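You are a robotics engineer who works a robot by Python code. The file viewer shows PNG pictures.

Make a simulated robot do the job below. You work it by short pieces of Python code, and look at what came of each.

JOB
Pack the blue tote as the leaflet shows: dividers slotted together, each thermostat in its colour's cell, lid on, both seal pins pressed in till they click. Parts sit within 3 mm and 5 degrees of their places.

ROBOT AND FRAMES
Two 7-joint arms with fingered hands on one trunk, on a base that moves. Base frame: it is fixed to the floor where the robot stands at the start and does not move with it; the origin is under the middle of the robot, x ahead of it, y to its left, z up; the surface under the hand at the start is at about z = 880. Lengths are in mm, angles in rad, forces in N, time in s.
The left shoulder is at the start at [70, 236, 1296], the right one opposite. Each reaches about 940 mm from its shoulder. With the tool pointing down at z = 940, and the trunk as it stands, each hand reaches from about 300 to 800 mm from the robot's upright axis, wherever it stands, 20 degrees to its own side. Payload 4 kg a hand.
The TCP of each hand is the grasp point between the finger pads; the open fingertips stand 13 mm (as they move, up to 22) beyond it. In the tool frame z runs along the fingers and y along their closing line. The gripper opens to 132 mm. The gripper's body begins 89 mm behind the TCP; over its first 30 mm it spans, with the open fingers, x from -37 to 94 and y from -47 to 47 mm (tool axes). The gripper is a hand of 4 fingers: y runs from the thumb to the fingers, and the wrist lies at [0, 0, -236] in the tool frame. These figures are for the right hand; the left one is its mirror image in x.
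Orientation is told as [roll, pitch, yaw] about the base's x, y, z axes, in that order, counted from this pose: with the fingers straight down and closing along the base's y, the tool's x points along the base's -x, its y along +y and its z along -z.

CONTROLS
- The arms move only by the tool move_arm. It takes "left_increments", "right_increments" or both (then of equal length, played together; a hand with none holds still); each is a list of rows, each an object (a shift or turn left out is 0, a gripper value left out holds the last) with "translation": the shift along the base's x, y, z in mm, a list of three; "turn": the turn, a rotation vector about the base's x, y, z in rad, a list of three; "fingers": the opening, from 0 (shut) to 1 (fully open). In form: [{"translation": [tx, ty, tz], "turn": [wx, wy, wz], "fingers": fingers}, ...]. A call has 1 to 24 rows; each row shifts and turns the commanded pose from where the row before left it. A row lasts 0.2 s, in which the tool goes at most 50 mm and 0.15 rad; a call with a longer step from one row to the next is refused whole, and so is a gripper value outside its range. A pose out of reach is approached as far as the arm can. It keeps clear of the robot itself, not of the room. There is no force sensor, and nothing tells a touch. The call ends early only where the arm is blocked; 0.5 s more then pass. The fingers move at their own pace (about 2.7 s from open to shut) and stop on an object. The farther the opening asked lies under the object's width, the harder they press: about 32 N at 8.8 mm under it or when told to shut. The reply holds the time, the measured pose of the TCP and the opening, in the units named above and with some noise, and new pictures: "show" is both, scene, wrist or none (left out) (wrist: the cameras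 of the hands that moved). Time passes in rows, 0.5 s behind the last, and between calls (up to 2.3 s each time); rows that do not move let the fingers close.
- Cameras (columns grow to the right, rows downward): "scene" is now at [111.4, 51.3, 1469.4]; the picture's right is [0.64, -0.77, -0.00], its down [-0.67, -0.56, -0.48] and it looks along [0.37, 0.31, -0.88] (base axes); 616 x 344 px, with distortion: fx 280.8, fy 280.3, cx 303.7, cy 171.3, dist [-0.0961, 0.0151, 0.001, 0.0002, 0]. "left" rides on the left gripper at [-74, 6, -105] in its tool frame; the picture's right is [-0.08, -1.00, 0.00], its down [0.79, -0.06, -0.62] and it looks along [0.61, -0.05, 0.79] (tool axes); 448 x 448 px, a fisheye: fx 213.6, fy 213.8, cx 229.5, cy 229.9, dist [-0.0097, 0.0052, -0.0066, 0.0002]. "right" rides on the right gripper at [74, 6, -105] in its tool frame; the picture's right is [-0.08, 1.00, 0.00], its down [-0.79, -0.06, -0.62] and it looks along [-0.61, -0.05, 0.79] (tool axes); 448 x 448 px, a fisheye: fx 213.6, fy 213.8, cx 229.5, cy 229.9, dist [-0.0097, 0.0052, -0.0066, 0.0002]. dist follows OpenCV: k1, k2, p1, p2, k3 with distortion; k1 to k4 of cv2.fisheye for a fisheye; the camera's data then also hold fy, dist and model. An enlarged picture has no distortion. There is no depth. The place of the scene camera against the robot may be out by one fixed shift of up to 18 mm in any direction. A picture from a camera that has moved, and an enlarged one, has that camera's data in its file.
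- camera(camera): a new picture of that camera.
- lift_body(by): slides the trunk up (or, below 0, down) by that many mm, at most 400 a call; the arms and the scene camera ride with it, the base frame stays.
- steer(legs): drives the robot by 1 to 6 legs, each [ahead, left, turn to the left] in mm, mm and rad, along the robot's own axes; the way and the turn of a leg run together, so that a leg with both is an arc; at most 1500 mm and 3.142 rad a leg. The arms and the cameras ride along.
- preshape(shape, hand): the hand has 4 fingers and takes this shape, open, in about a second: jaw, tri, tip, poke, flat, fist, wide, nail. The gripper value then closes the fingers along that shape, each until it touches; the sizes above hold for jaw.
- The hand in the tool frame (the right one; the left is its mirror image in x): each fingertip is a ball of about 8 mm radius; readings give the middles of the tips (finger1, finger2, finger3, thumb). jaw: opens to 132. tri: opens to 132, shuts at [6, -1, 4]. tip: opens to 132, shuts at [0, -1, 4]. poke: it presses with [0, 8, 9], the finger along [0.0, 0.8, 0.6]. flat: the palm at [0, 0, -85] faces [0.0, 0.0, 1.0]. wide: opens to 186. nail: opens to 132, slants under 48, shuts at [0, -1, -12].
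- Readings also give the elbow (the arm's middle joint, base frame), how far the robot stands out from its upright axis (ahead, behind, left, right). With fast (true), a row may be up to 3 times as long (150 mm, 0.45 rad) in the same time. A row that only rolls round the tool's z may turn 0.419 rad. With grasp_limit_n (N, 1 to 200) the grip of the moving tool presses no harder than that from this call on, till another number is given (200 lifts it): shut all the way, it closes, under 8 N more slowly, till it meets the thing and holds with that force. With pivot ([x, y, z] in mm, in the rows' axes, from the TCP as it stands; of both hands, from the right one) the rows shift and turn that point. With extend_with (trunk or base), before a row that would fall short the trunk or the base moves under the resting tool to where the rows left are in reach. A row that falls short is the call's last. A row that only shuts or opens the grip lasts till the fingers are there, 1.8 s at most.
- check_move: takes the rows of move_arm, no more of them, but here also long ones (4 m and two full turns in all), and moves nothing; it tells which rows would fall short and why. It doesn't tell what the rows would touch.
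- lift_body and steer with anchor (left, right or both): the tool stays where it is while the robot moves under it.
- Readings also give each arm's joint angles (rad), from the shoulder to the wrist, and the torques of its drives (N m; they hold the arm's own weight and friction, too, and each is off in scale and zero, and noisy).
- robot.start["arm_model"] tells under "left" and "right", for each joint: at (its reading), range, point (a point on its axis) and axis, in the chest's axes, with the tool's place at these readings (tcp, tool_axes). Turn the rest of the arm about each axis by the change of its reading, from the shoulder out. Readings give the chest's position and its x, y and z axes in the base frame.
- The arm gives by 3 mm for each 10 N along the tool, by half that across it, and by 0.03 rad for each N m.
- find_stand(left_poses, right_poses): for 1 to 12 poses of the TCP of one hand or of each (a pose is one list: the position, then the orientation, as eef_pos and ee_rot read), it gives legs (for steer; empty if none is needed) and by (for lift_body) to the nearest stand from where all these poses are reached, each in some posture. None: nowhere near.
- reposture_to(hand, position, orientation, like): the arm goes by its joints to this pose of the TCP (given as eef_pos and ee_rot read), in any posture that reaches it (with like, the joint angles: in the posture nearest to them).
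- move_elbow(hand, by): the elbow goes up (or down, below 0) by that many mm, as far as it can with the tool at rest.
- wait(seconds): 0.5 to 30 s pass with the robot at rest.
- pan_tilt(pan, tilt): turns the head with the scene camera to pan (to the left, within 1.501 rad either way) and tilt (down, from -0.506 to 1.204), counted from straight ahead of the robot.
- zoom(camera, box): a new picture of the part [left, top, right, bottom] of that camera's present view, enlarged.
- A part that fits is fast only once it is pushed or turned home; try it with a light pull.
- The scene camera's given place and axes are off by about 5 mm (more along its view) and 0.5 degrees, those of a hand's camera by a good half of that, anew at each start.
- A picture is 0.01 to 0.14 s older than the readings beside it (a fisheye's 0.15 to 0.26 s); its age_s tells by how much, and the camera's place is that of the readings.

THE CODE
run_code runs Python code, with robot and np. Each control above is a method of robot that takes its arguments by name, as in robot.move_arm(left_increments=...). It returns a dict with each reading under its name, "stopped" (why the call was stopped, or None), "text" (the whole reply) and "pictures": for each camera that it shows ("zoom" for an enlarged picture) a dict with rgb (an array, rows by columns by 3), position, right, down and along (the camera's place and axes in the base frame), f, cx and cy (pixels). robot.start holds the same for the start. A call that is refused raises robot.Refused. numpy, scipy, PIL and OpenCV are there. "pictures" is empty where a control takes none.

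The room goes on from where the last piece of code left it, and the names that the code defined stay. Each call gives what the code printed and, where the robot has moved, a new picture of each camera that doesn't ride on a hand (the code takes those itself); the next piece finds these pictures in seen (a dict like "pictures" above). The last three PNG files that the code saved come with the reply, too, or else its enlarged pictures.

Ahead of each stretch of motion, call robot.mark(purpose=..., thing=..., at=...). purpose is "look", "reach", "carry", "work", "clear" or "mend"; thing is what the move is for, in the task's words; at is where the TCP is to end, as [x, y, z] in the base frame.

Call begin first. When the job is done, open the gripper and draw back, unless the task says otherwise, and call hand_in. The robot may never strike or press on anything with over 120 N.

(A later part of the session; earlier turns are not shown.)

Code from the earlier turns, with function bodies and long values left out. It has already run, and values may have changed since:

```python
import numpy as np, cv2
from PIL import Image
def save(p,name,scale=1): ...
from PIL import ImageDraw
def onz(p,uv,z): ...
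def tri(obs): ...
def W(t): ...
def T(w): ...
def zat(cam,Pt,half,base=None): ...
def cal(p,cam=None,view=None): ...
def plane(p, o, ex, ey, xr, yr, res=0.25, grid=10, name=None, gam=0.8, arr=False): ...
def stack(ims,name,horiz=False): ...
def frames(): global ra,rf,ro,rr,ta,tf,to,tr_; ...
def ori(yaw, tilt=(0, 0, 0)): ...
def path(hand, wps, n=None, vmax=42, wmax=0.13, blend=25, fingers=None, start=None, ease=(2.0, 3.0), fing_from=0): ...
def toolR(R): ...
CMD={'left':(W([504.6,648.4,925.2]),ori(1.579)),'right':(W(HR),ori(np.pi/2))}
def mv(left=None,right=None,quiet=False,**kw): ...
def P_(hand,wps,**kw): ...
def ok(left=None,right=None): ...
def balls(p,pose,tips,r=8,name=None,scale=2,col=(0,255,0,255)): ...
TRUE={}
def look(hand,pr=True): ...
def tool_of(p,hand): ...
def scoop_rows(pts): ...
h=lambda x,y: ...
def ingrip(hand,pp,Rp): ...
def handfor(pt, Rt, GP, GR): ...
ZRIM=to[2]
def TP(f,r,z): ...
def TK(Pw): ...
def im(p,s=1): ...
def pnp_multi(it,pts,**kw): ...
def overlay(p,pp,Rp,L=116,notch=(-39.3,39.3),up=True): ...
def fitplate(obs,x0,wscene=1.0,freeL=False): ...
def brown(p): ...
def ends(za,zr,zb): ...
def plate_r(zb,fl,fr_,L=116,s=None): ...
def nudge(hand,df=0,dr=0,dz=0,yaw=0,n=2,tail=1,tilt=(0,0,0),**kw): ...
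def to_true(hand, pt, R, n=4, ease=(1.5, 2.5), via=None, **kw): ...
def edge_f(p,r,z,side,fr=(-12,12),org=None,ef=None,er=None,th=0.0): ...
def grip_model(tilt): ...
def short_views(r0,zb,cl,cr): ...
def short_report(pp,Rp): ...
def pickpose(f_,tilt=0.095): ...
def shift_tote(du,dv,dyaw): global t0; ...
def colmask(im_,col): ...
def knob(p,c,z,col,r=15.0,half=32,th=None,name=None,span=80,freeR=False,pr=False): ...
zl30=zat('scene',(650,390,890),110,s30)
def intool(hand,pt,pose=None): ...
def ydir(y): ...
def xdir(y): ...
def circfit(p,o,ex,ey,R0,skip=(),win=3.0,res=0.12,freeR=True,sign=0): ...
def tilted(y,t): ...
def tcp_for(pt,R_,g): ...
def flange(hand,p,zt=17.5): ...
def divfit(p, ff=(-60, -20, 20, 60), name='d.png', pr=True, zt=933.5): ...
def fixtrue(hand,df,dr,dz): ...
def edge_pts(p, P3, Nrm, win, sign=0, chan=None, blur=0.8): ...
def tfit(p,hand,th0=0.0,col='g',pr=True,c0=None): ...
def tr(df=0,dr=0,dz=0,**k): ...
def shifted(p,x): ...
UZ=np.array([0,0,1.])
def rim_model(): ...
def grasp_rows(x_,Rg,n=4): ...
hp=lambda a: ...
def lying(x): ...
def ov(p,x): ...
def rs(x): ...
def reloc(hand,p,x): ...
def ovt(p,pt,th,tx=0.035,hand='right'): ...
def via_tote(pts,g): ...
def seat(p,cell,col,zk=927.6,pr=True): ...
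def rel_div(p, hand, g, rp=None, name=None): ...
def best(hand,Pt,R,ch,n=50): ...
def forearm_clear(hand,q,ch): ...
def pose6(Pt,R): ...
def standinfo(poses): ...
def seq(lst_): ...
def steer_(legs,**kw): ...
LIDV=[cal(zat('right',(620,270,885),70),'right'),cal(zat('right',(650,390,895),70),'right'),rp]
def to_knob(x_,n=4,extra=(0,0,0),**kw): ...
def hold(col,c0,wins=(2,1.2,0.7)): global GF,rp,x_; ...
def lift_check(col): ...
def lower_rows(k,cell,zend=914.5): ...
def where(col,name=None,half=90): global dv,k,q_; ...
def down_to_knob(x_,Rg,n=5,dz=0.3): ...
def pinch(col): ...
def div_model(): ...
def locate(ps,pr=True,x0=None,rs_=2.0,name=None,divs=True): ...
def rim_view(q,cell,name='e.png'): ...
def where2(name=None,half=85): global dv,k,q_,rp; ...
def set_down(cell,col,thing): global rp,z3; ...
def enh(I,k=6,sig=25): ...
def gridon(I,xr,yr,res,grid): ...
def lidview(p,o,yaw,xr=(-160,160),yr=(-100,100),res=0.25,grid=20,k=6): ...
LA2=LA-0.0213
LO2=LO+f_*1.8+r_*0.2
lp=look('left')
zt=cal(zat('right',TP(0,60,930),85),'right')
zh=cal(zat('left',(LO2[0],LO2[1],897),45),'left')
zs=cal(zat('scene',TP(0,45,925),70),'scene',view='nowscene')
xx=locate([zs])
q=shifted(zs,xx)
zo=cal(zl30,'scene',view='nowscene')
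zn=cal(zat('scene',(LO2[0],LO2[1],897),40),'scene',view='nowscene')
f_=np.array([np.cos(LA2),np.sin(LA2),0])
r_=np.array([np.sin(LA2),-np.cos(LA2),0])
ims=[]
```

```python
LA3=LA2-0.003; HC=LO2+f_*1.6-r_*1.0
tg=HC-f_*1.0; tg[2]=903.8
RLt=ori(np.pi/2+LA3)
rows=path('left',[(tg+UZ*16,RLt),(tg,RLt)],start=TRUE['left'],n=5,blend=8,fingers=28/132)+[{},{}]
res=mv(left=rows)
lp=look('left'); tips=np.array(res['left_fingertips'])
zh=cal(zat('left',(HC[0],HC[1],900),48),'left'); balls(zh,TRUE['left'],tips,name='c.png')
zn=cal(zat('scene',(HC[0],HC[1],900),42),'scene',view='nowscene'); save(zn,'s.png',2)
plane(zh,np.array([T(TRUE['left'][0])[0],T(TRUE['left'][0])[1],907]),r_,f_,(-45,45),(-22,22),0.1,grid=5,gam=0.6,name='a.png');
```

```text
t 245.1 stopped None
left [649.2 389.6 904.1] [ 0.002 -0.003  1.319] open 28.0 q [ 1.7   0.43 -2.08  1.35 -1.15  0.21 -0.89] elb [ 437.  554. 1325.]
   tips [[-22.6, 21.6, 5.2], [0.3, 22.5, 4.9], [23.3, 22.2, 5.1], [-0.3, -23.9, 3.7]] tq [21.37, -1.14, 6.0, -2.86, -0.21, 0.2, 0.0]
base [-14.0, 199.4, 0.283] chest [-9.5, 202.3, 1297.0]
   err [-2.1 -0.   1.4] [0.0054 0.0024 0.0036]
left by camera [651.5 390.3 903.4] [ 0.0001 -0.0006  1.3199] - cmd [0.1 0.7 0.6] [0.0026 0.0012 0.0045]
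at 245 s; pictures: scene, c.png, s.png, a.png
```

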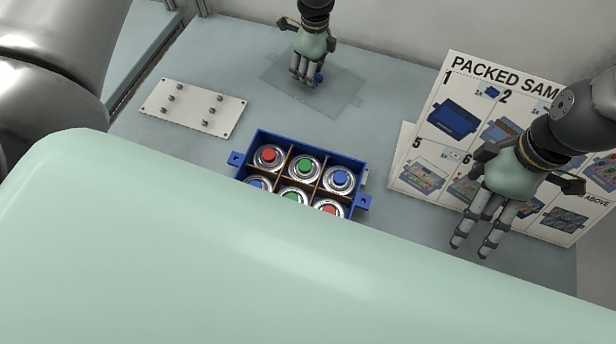

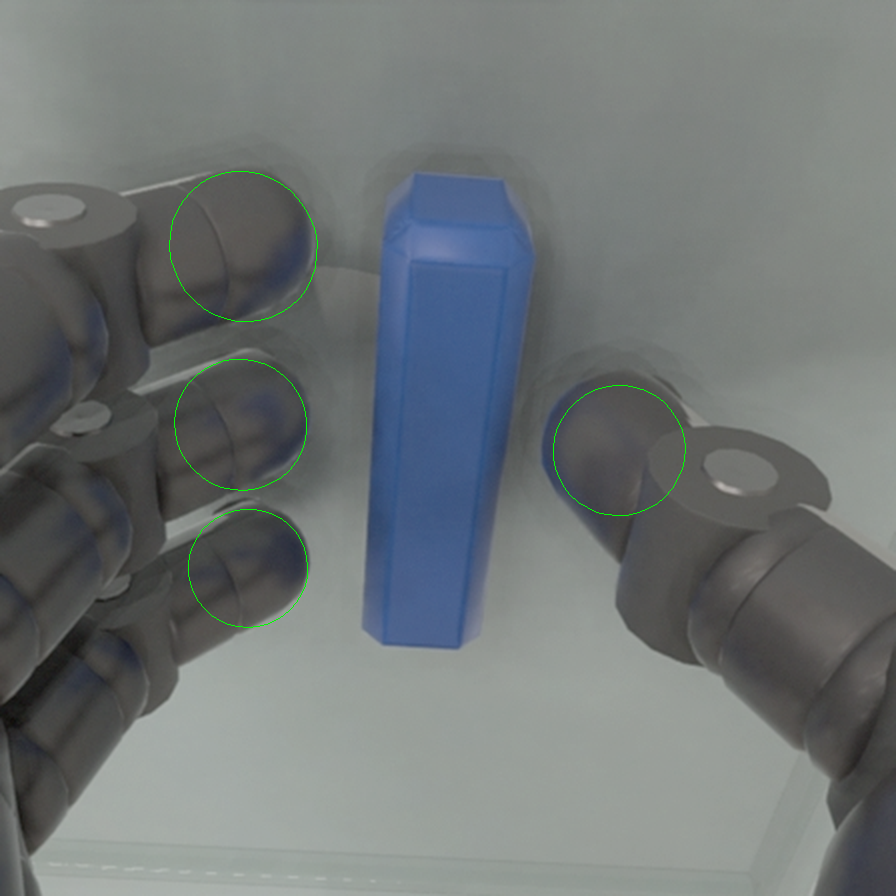

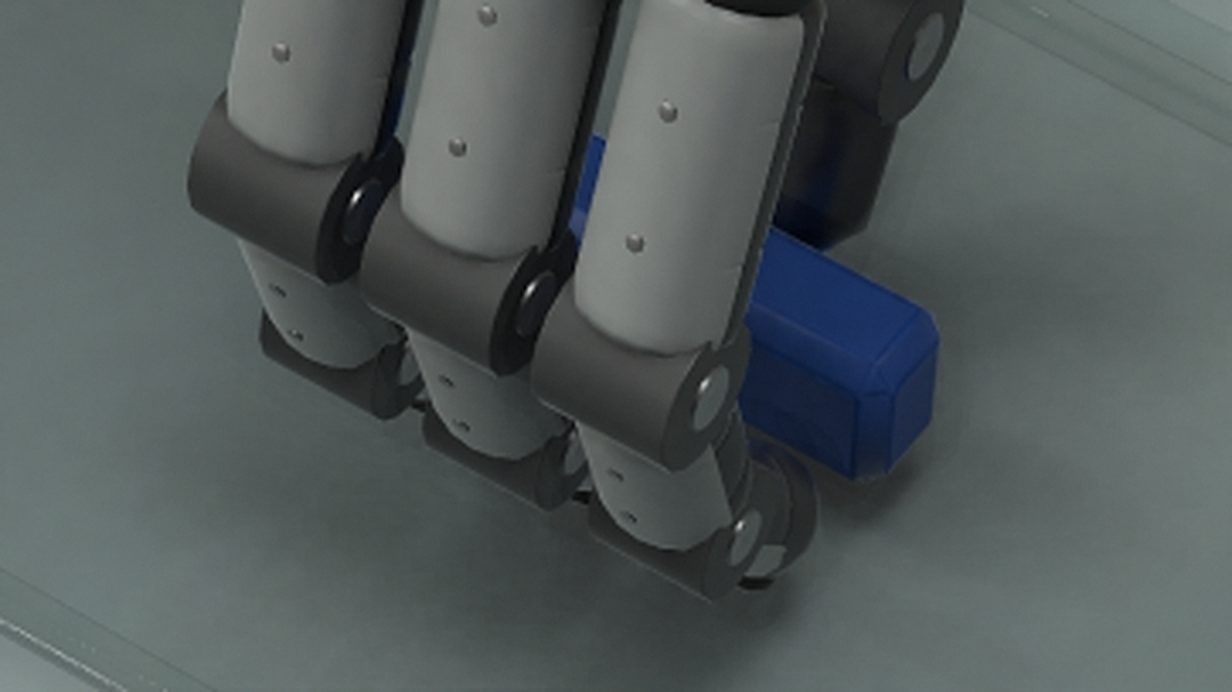

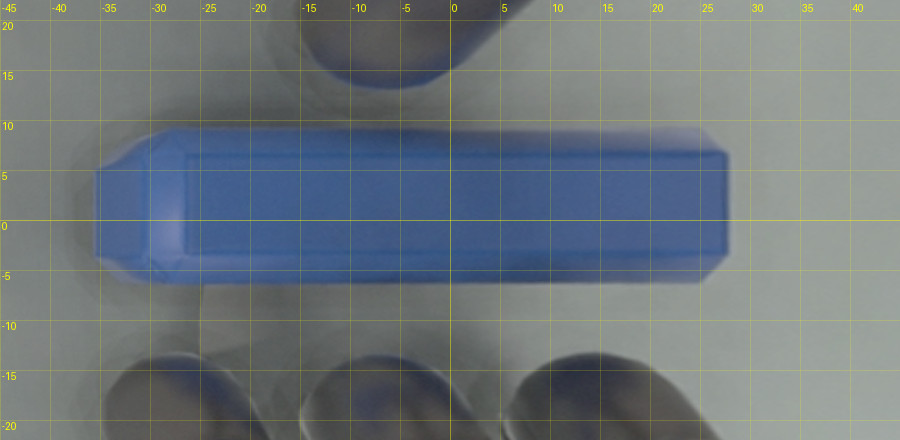

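```python
rows=[{'translation':W(f_*1.5+r_*0.3).tolist(),'fingers':8/132},{'fingers':8/132},{},{},{},{},{}]
res=mv(left=rows,grasp_limit_n=10)
lp=look('left'); tips=np.array(res['left_fingertips'])
zh=cal(zat('left',(HC[0],HC[1],900),48),'left'); balls(zh,TRUE['left'],tips,name='c.png')
LV0=dict(p=lp,pose=TRUE['left'],zl=cal(zat('left',HC-r_*120,60),'left'),zr=cal(zat('left',HC+r_*130,50),'left'),zh=zh)
o=T(TRUE['left'][0]); o[2]=886.3
lidview(lp,o,LA3,k=8).save('b.png')
```

```text
t 246.6 stopped None
left [651.8 388.5 902.7] [ 0.002 -0.003  1.319] open 14.6 q [ 1.7   0.42 -2.08  1.34 -1.15  0.21 -0.89] elb [ 436.  552. 1326.]
   tips [[-23.4, 14.0, 4.9], [0.1, 14.7, 5.3], [23.1, 13.8, 5.4], [0.3, -15.0, 3.2]] tq [23.67, -1.28, 7.47, -2.7, -0.06, 0.22, 0.12]
base [-14.0, 199.4, 0.283] chest [-9.2, 202.7, 1297.0]
   err [-1.  -0.4 -0. ] [0.0054 0.0024 0.0036]
left by camera [653.  388.9 903.2] [ 0.0015 -0.0013  1.3184] - cmd [ 0.2 -0.   0.5] [0.0037 0.0023 0.003 ]
at 247 s; pictures: scene, c.png, b.png
```

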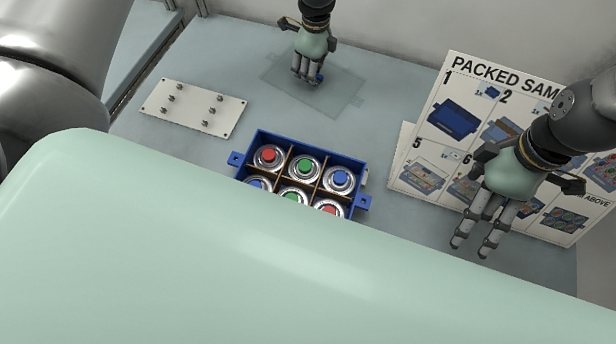

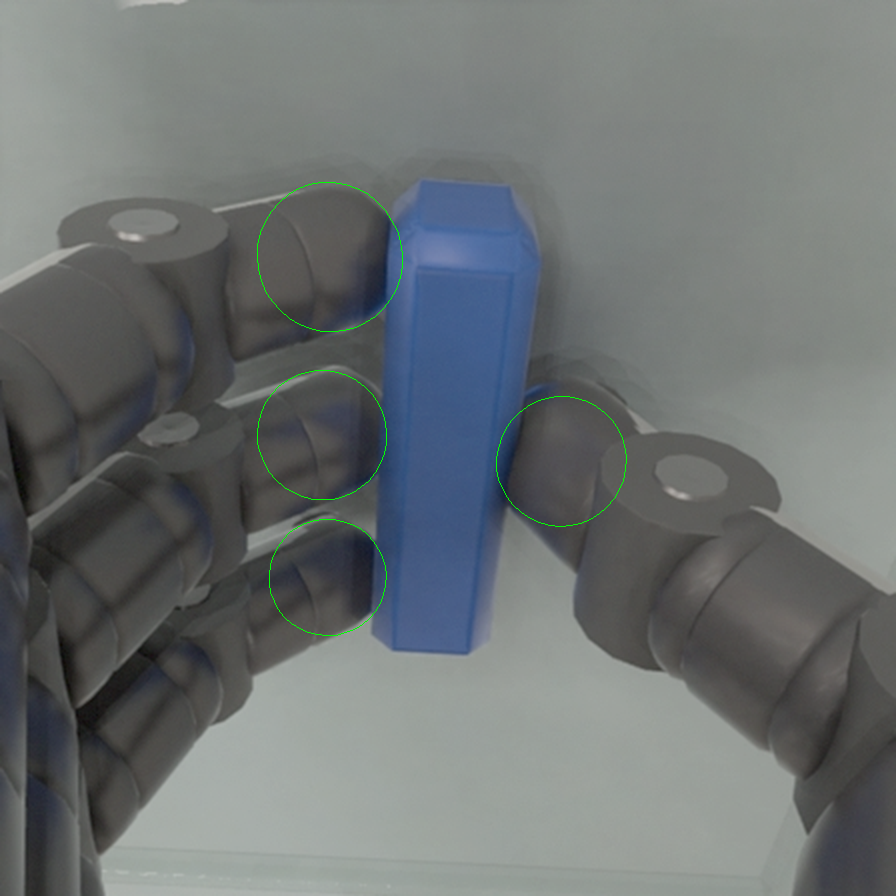

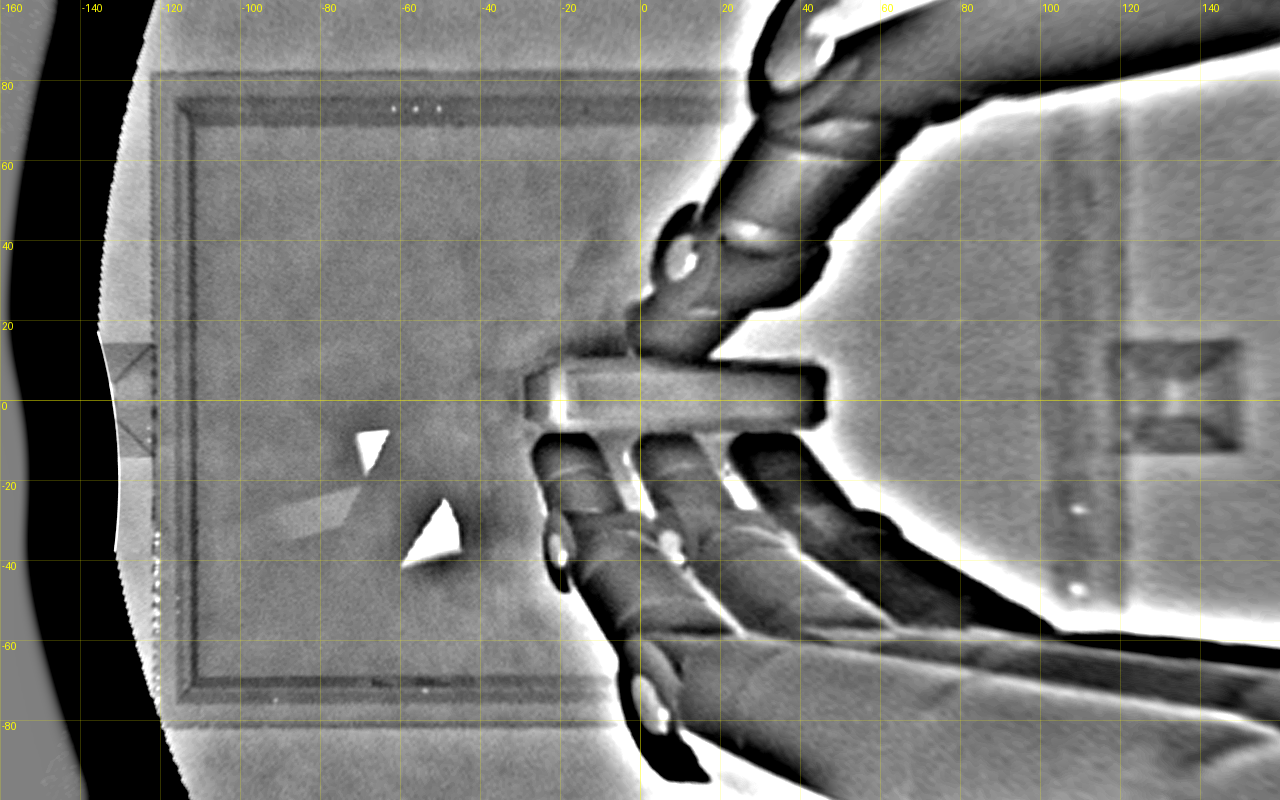

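```python
robot.mark(purpose='carry',thing='lid to the tote',at=W(TP(0,0,962)).tolist())
res=mv(left=[tr(0,0,3),tr(0,0,6),tr(0,0,6),{}])
lp=look('left')
M=toolR(TRUE['left'][1]); M0=toolR(LV0['pose'][1])
def lid_in_tool(p,pose,zt=17.0,k=8):
    M=toolR(pose[1]); o=T(pose[0]+M[:,2]*zt); xr=(-140,160); yr=(-100,100); res_=0.25
    return gridon(enh(plane(p,o,T(M[:,0]),T(-M[:,1]),xr,yr,res_,grid=0,gam=1),k,6/res_),xr,yr,res_,20)
A=lid_in_tool(LV0['p'],LV0['pose']); B=lid_in_tool(lp,TRUE['left'])
Image.merge('RGB',[A.split()[0],B.split()[0],B.split()[0]]).save('b.png')
```

```text
t 247.8 stopped None
left [651.4 389.5 918.2] [-0.    -0.003  1.321] open 14.5 q [ 1.74  0.42 -2.1   1.37 -1.15  0.24 -0.87] elb [ 437.  551. 1336.]
   tips [[-23.4, 14.0, 4.9], [0.1, 14.7, 5.3], [23.1, 13.8, 5.4], [0.3, -15.0, 3.2]] tq [23.56, -2.06, 7.36, -3.2, -0.17, 0.27, -0.03]
base [-14.0, 199.4, 0.283] chest [-9.0, 202.8, 1296.8]
   err [-1.4  0.5  0.5] [0.0049 0.0004 0.0056]
left by camera [653.6 387.4 918.8] [ 0.0014 -0.0018  1.3199] - cmd [ 0.9 -1.5  1. ] [0.0041 0.0021 0.0045]
at 248 s; pictures: scene, b.png
```

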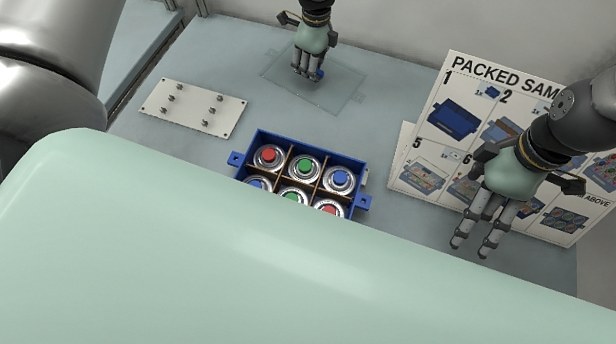

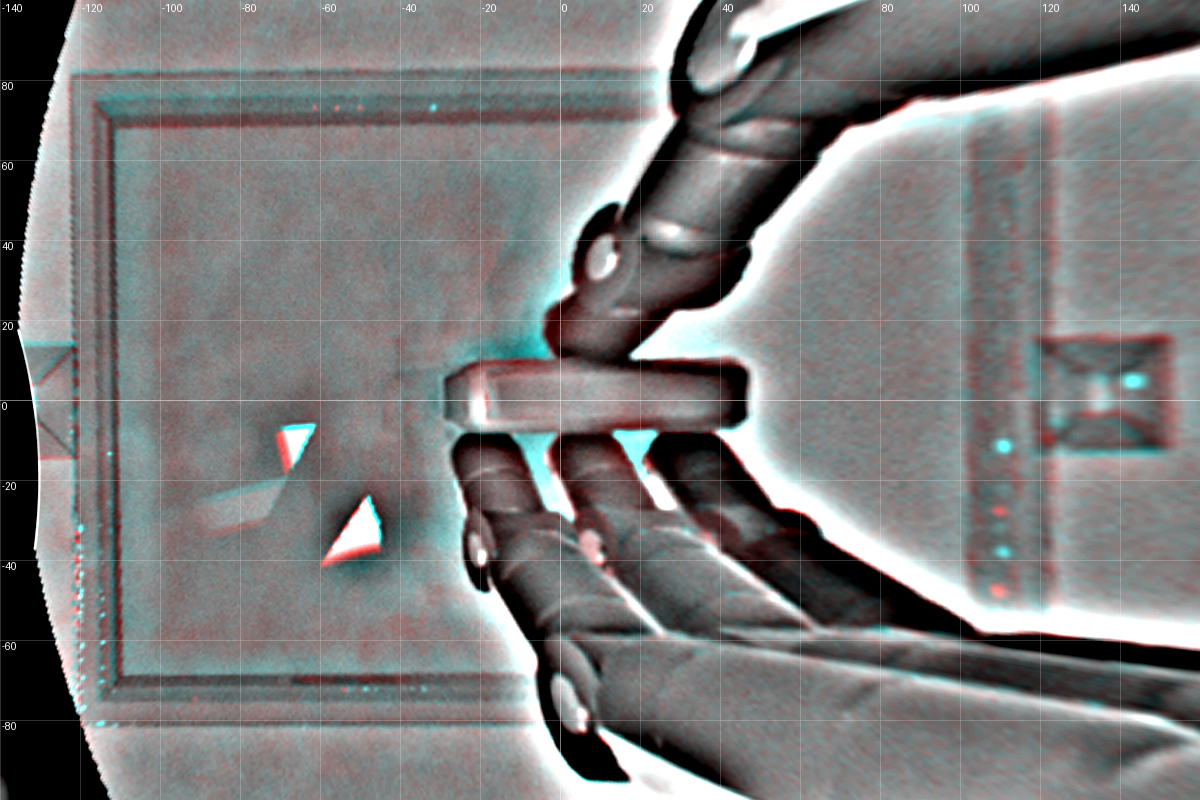

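```python
RLp=ori(np.pi/2+ta-0.008)
wps=[((635,385,975),None),((446,314.5,996),RLp)]
rows=P_('left',wps,blend=40,vmax=40); print(len(rows)); assert ok(left=rows)
res=mv(left=rows)
res=steer_([[-95,0,0]])
sp=res['pictures']['scene']; save(sp,'s.png',2)
lp=look('left'); save(lp,'l.png',2); rp=look('right'); save(rp,'r.png',2)
```

```text
8
t 249.9 stopped None
left [444.8 314.  995.9] [-0.     0.001  1.577] open 14.4 q [ 1.96  0.52 -1.98  2.22 -1.2   0.14  0.1 ] elb [ 410.  579. 1405.]
   tips [[-23.3, 14.4, 5.9], [0.1, 14.7, 5.3], [23.1, 13.8, 5.4], [0.3, -15.0, 3.2]] tq [17.26, -1.41, 7.54, -2.28, -0.03, 0.3, 0.03]
base [-14.0, 199.4, 0.283] chest [-10.9, 202.1, 1298.2]
   err [-1.2 -0.5 -0.1] [-0.001  -0.      0.0004]
t 251.6 stopped None
left [349.6 314.  995.1] [-0.002  0.001  1.579] open 14.3 q [ 1.96  0.52 -1.98  2.22 -1.2   0.14  0.1 ] elb [ 313.  580. 1407.]
   tips [[-23.7, 14.3, 5.0], [0.1, 14.7, 5.3], [23.1, 13.8, 5.4], [0.3, -15.0, 3.2]] tq [16.8, -2.2, 6.86, -2.56, -0.04, 0.32, 0.01]
right [ 307.6    8.9 1012.9] [0.003 0.    1.575] open 55.2 q [ 2.04  0.77 -2.    2.44 -1.26  0.15  0.04] elb [ 264. -258. 1407.]
   tips [[23.3, 103.0, -13.3], [0.3, 34.6, 4.8], [-23.2, 102.2, -11.5], [-0.4, -37.8, 4.2]] tq [13.58, -2.21, 6.22, -0.75, 0.06, 0.1, -0.19]
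base [-105.8, 179.6, 0.28] chest [-103.4, 174.5, 1298.9]
left by camera [350.4 314.4 996.3] [0.0016 0.001  1.5777] - cmd [-2.3 -5.2  0.3] [-0.001   0.0016  0.0041]
right by camera [ 306.4    9.  1014.4] [0.0037 0.0023 1.5744] - cmd [-3.3 -6.3  2.4] [-0.0023  0.0037  0.0066]
at 252 s; pictures: scene, s.png, l.png, r.png
```

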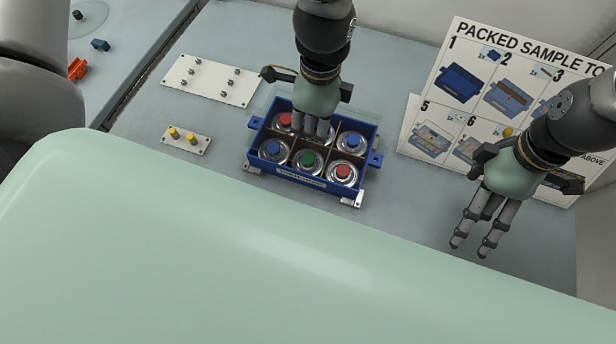

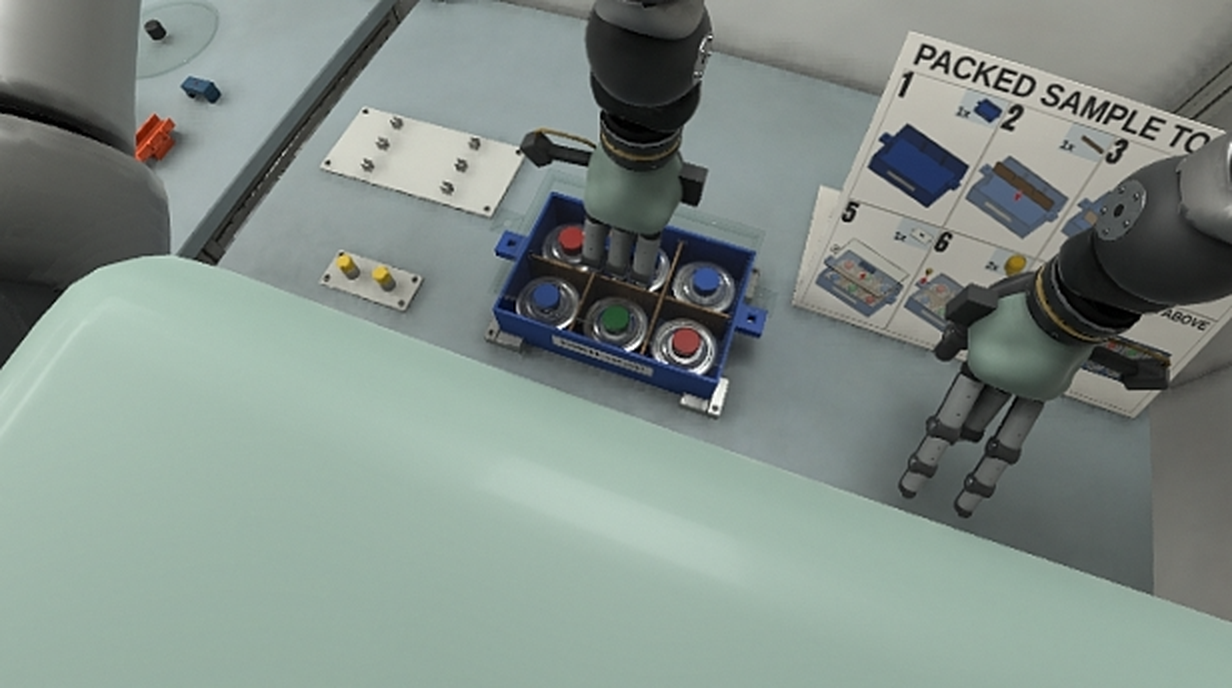

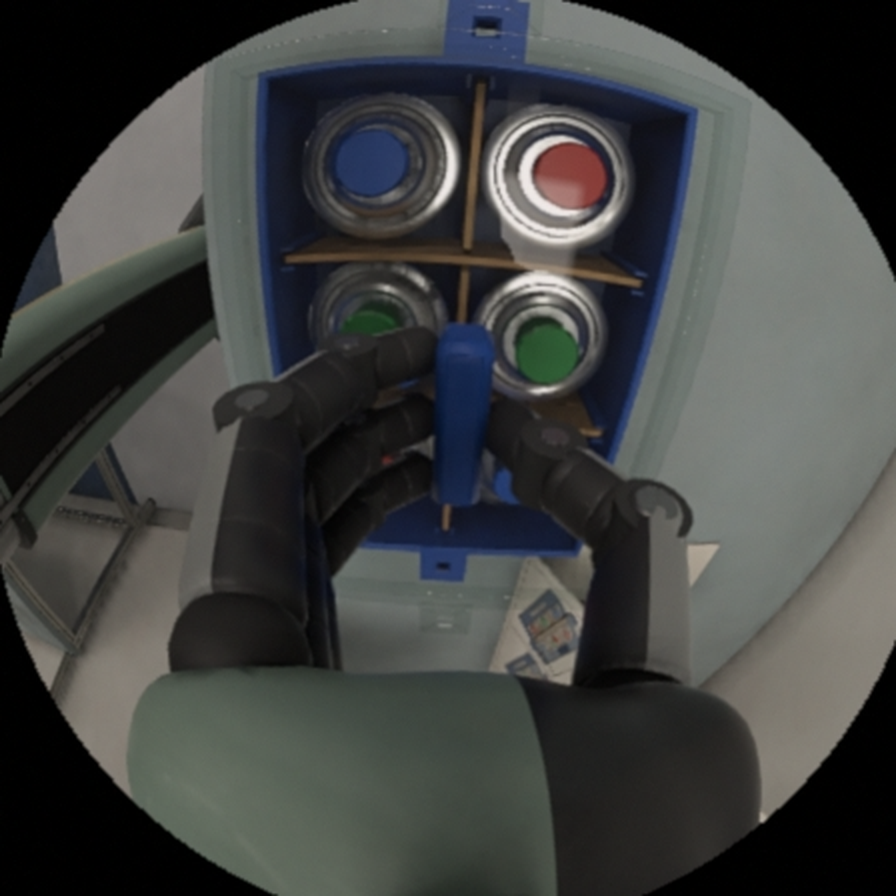

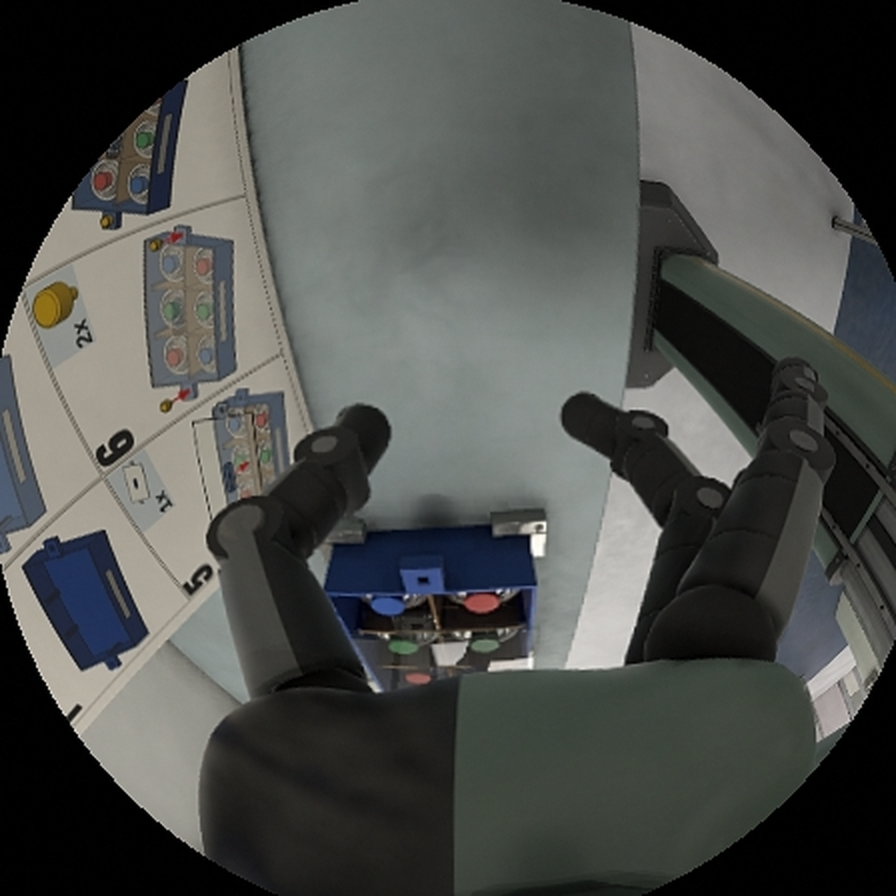

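```python
CMD['left']=(TRUE['left'][0].copy(),RLp); CMD['right']=(TRUE['right'][0]-W([0.5,-1,2.5]),ori(np.pi/2))
def lid_where(name='a.png'):
    global lp,xxl,lidc,lidyaw,lidtilt
    lp=look('left'); zl=cal(zat('left',TP(0,-60,940),100),'left')
    xxl=locate([lp,zl],name=name); reloc('left',lp,xxl)
    pos,R_=TRUE['left']; M=toolR(R_); c_=TK(pos+M@LIDT); ax_=T(M@np.array([1,-LIDA,0.])); ay_=T(-M[:,1])
    lidc=c_; lidyaw=np.arctan2(ax_@tf,ax_@tr_); lidtilt=(ax_[2],ay_[2])
    print('lid underside centre in tote',c_.round(2),'yaw',round(lidyaw,4),'right end up',round(ax_[2],4),'far edge up',round(ay_[2],4))
LIDT=np.array([-0.3,-0.5,18.7]); LIDA=0.005
lid_where()
q=shifted(lp,xxl)
A=plane(q,TP(0,0,ZRIM),tr_,tf,(-160,160),(-100,100),0.25,grid=20,gam=0.6); d=ImageDraw.Draw(A,'RGBA')
X=lambda r:(r+160)/0.25; Y=lambda f:(100-f)/0.25
d.rectangle([X(-121),Y(81.4),X(121),Y(-81.4)],outline=(255,0,0,200))
for r0 in (-135,135): d.rectangle([X(r0-5),Y(5),X(r0+5),Y(-5)],outline=(255,0,0,200))
A.save('b.png'); lid_in_tool(q,TRUE['left'],k=5).save('c.png')
```

```text
left by camera [350.4 314.4 996.3] [0.0016 0.001  1.5777] - cmd [0. 0. 0.] [-0.001   0.0016  0.0011]
located: shift [-1.03 -1.1   1.24] mrad [-0.2 -0.4  1.3] n 478 med 0.2
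tcp in tote [  0.5   0.6 997.5] true-cmd [-0.9 -1.1  1.3]
lid underside centre in tote [  1.    0.3 978.8] yaw -0.0005 right end up 0.0011 far edge up -0.0012
at 252 s; pictures: a.png, b.png, c.png
```

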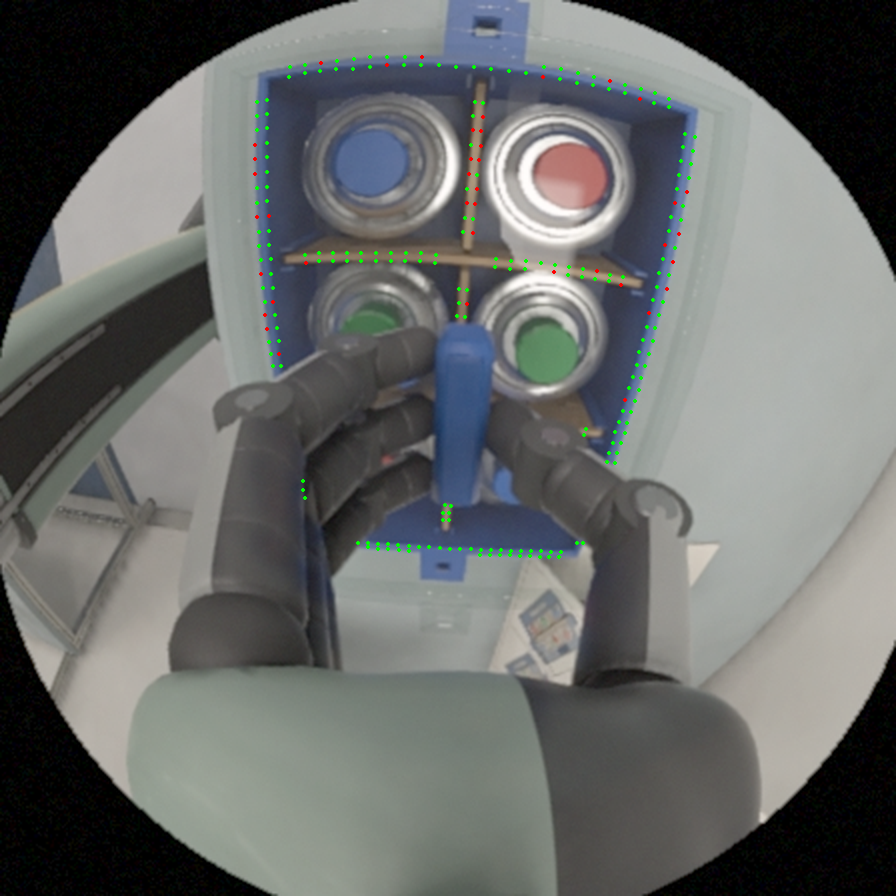

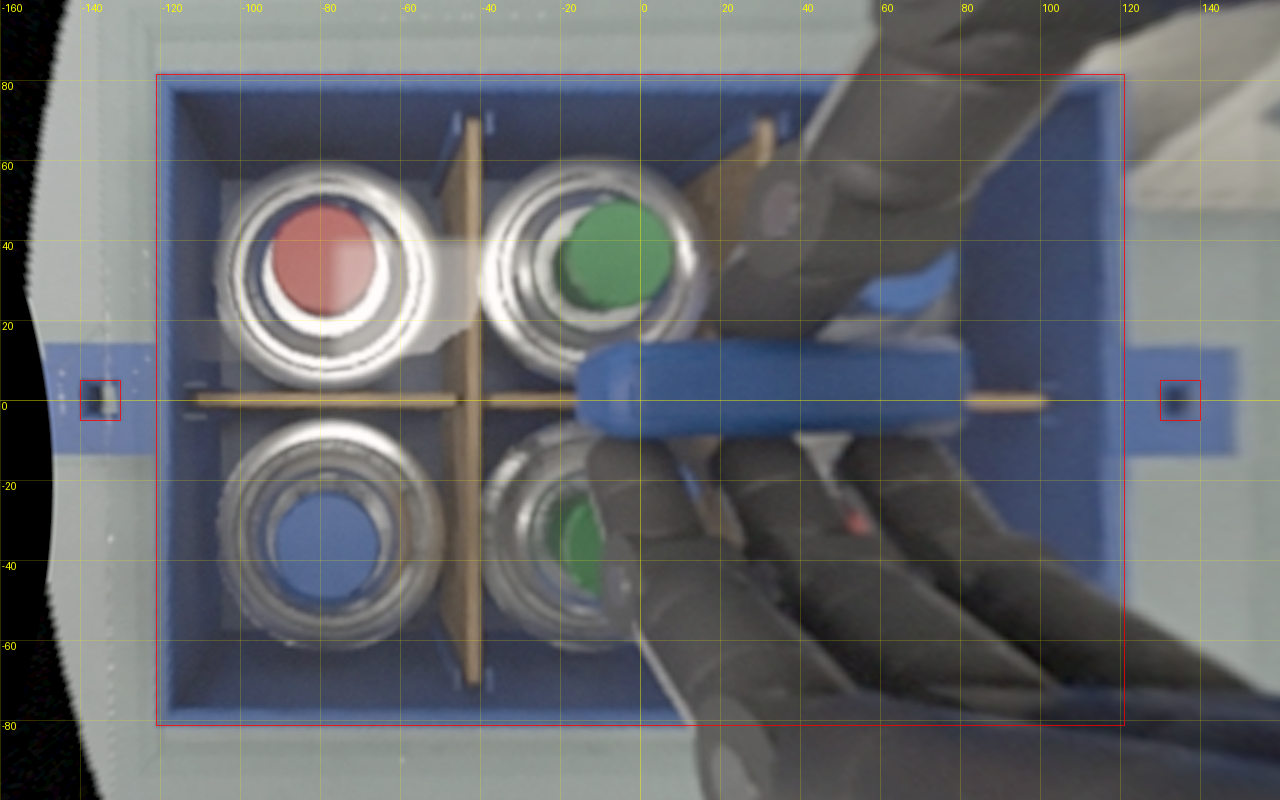

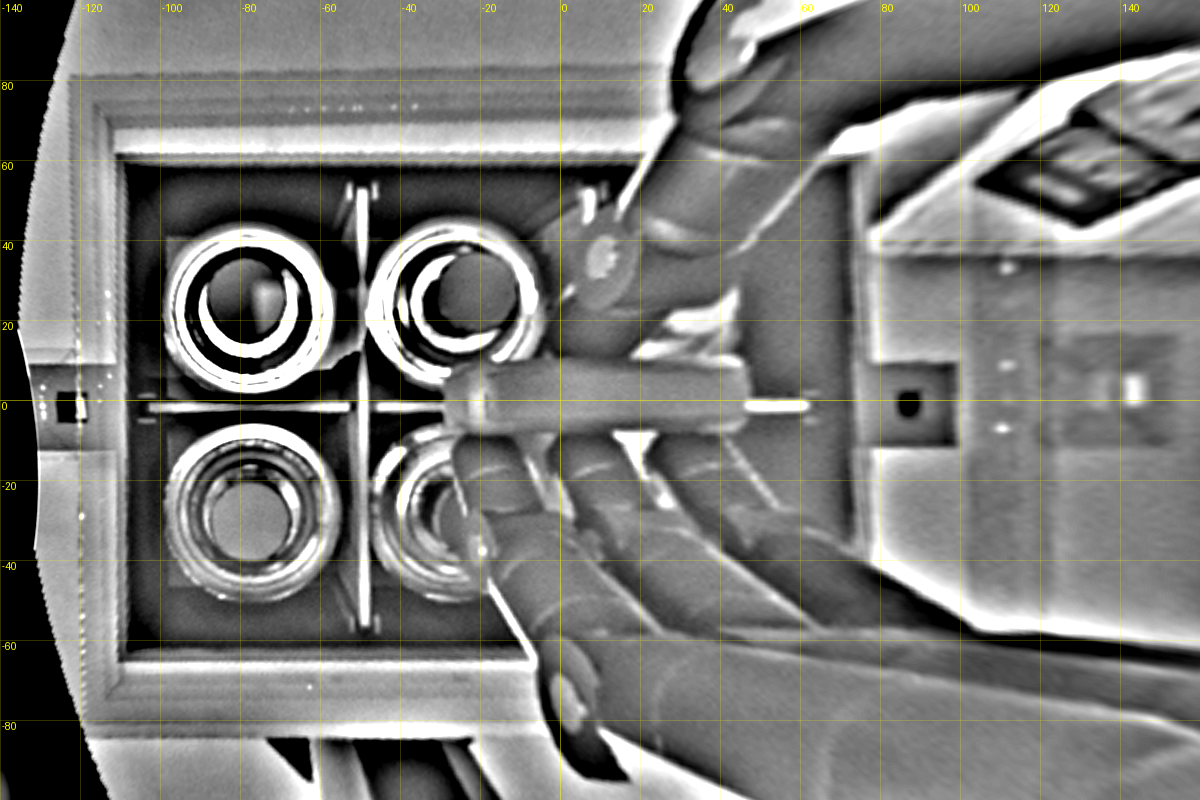

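```python
LIDT=np.array([-0.4,-0.8,18.7]); LIDA=0.0065
rows=[tr(-1.0,-0.2,-4),tr(-0.3,0,-9),tr(0,0,-8),tr(0,0,-4.5),{},{}]
res=mv(left=rows)
lid_where(None)
q=shifted(lp,xxl)
def pair(p,c,half,z1,res_=0.1,k=5):
    xr=(-half[0],half[0]); yr=(-half[1],half[1]); o=TP(c[0],c[1],z1)
    return plane(p,o,tr_,tf,xr,yr,res_,grid=5,gam=0.6)
zs1=cal(zat('scene',TP(0,-115,948),62),'scene',view='nowscene'); zs2=cal(zat('scene',TP(0,115,948),62),'scene',view='nowscene')
save(zs1,'s1.png',2); save(zs2,'s2.png',2)
zr=cal(zat('right',TP(0,125,948),95),'right'); save(zr,'r.png',2)
```

```text
t 252.9 stopped None
left [348.9 316.2 971.8] [0.    0.001 1.579] open 14.3 q [ 1.9   0.51 -2.01  2.21 -1.18  0.08  0.09] elb [ 321.  577. 1389.]
   tips [[-23.3, 14.0, 3.8], [0.1, 14.7, 5.3], [23.1, 13.8, 5.4], [0.3, -15.0, 3.2]] tq [18.17, -1.75, 7.05, -1.44, -0.12, 0.21, 0.05]
base [-105.5, 179.7, 0.28] chest [-100.6, 176.0, 1296.8]
   err [-0.2  1.6  1. ] [-0.001  -0.      0.0024]
left by camera [348.7 316.3 970.7] [0.0026 0.0019 1.5783] - cmd [-0.4  1.6 -0. ] [-0.0019  0.0026  0.0017]
located: shift [ 1.23 -1.54 -0.28] mrad [ 0.  -0.5  1.4] n 463 med 0.2
tcp in tote [  1.1  -0.8 970.4] true-cmd [ 1.   0.1 -0.3]
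lid underside centre in tote [  1.9  -1.1 951.7] yaw 0.0016 right end up 0.0019 far edge up -0.0021
at 253 s; pictures: scene, s1.png, s2.png, r.png
```

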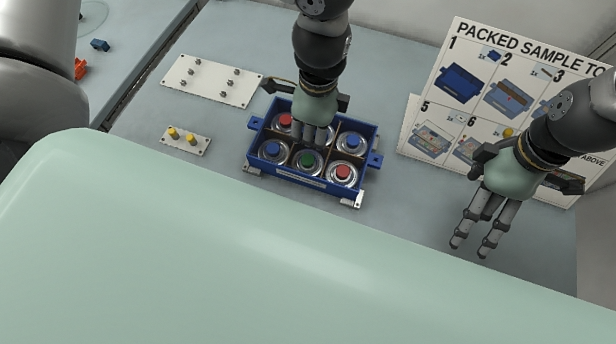

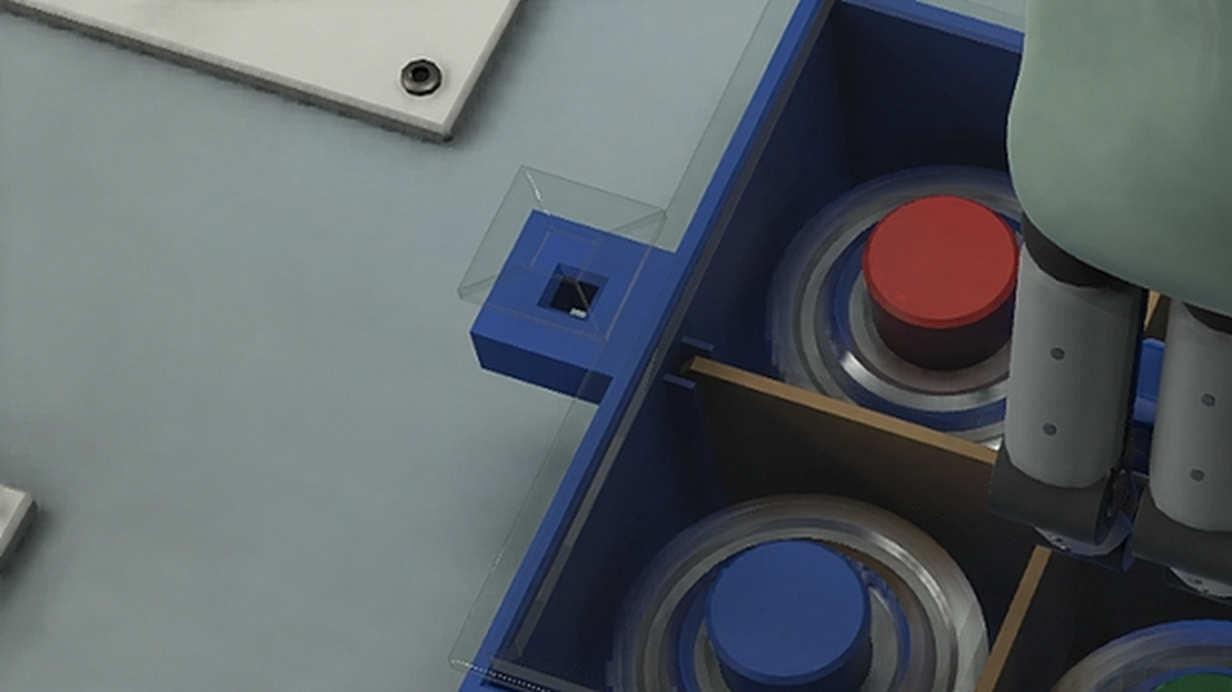

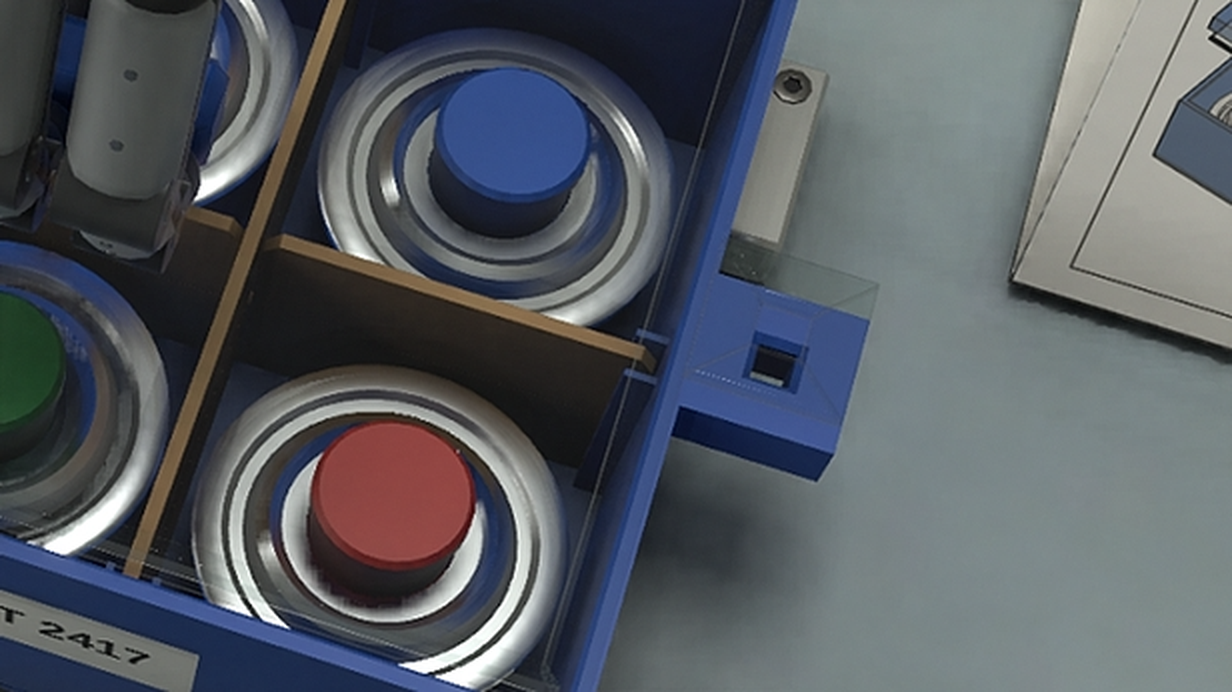

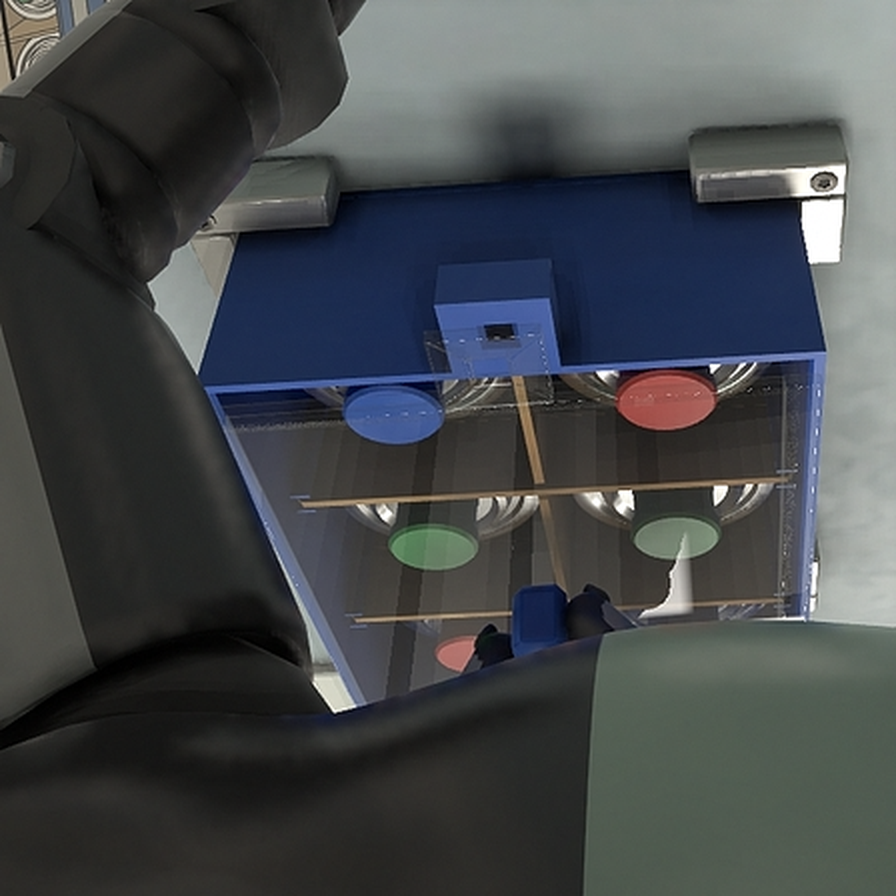

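```python
xs_=locate([zs1,zs2]); s1_,s2_=shifted(zs1,xs_),shifted(zs2,xs_)
xr_=locate([zr]); rr_=shifted(zr,xr_)
for nm,a,b in (('far outer',(878,284),(425,333)),('tote far outer',(869,320),(435,305)),('tote near outer',(833,457),(550,297))):
    X_,e=tri([(s2_,hp(a)),(rr_,hp(b))]); print(nm,TK(X_).round(1),e)
for z_ in (952,954.5):
    print(z_,'left ear',[TK(onz(s1_,hp(a),z_))[:2].round(1).tolist() for a in ((524,166),(459,293),(666,213),(606,340),(450,662))],'right far outer',TK(onz(s2_,hp((878,284)),z_))[:2].round(1))
print('tote left ear',[TK(onz(s1_,hp(a),ZRIM))[:2].round(1).tolist() for a in ((534,210),(471,332))])
ims=[gridon(enh(plane(p,TP(0,r0,954),tr_,tf,(-25,25),(-25,25),0.1,grid=0,gam=1),5,30),(-25,25),(-25,25),0.1,5) for p,r0 in ((s1_,-135),(s2_,135))]
zq=shifted(cal(zat('right',TP(0,135,952),30),'right'),xr_); ims.append(gridon(enh(plane(zq,TP(0,135,954),tr_,tf,(-25,25),(-25,25),0.1,grid=0,gam=1),5,30),(-25,25),(-25,25),0.1,5))
stack(ims,'a.png',horiz=True)
```

```text
located: shift [ 1.18 -0.26 -0.11] mrad [-0.3 -0.   0.6] n 213 med 0.06
located: shift [ 0.43  0.4  -0.02] mrad [ 1.3 -0.5  1.1] n 266 med 0.13
far outer [ 15.6 147.5 952.8] [0.69 0.69]
tote far outer [ 13.2 148.5 945.4] [0.04 0.04]
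tote near outer [-14.9 148.7 945.1] [0.18 0.18]
952 left ear [[18.0, -151.2], [-10.7, -151.1], [17.3, -123.1], [-11.0, -122.7], [-78.6, -122.2]] right far outer [ 16.9 147.5]
954.5 left ear [[16.5, -150.1], [-12.1, -150.0], [15.8, -122.2], [-12.3, -121.7], [-79.7, -121.2]] right far outer [ 15.4 147.2]
tote left ear [[14.2, -148.9], [-13.6, -148.9]]
at 253 s; pictures: a.png
```

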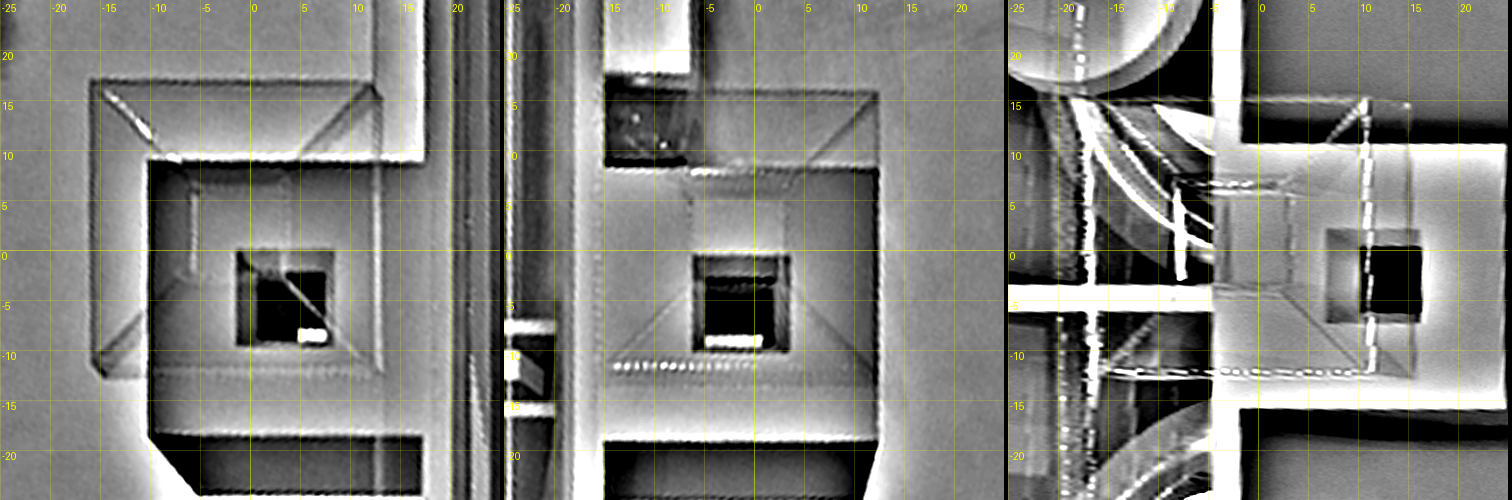

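```python
res=mv(left=[tr(-1.9,1.15,-0.5),{},{}])
lid_where(None)
```

```text
t 253.6 stopped None
left [345.9 314.3 969.1] [0.    0.001 1.579] open 14.3 q [ 1.9   0.5  -2.01  2.21 -1.18  0.07  0.09] elb [ 319.  577. 1387.]
   tips [[-23.3, 14.0, 3.8], [0.1, 14.7, 5.3], [23.1, 13.8, 5.4], [0.0, -15.8, 3.1]] tq [17.26, -1.12, 7.29, -1.85, -0.08, 0.23, 0.04]
base [-105.5, 179.7, 0.28] chest [-100.5, 176.0, 1296.8]
   err [-1.2  0.9 -1.2] [-0.001  -0.      0.0024]
left by camera [347.5 312.9 969.5] [0.0021 0.0007 1.5778] - cmd [ 0.3 -0.6 -0.7] [-0.0007  0.0021  0.0012]
located: shift [ 1.03  0.2  -0.07] mrad [ 0.4 -0.4  1.7] n 464 med 0.21
tcp in tote [ -0.3   0.8 969.4] true-cmd [ 1.5 -0.3 -0.8]
lid underside centre in tote [  0.5   0.4 950.7] yaw 0.0013 right end up 0.0003 far edge up -0.0016
at 254 s; pictures: scene, 1047_zoom.png
```

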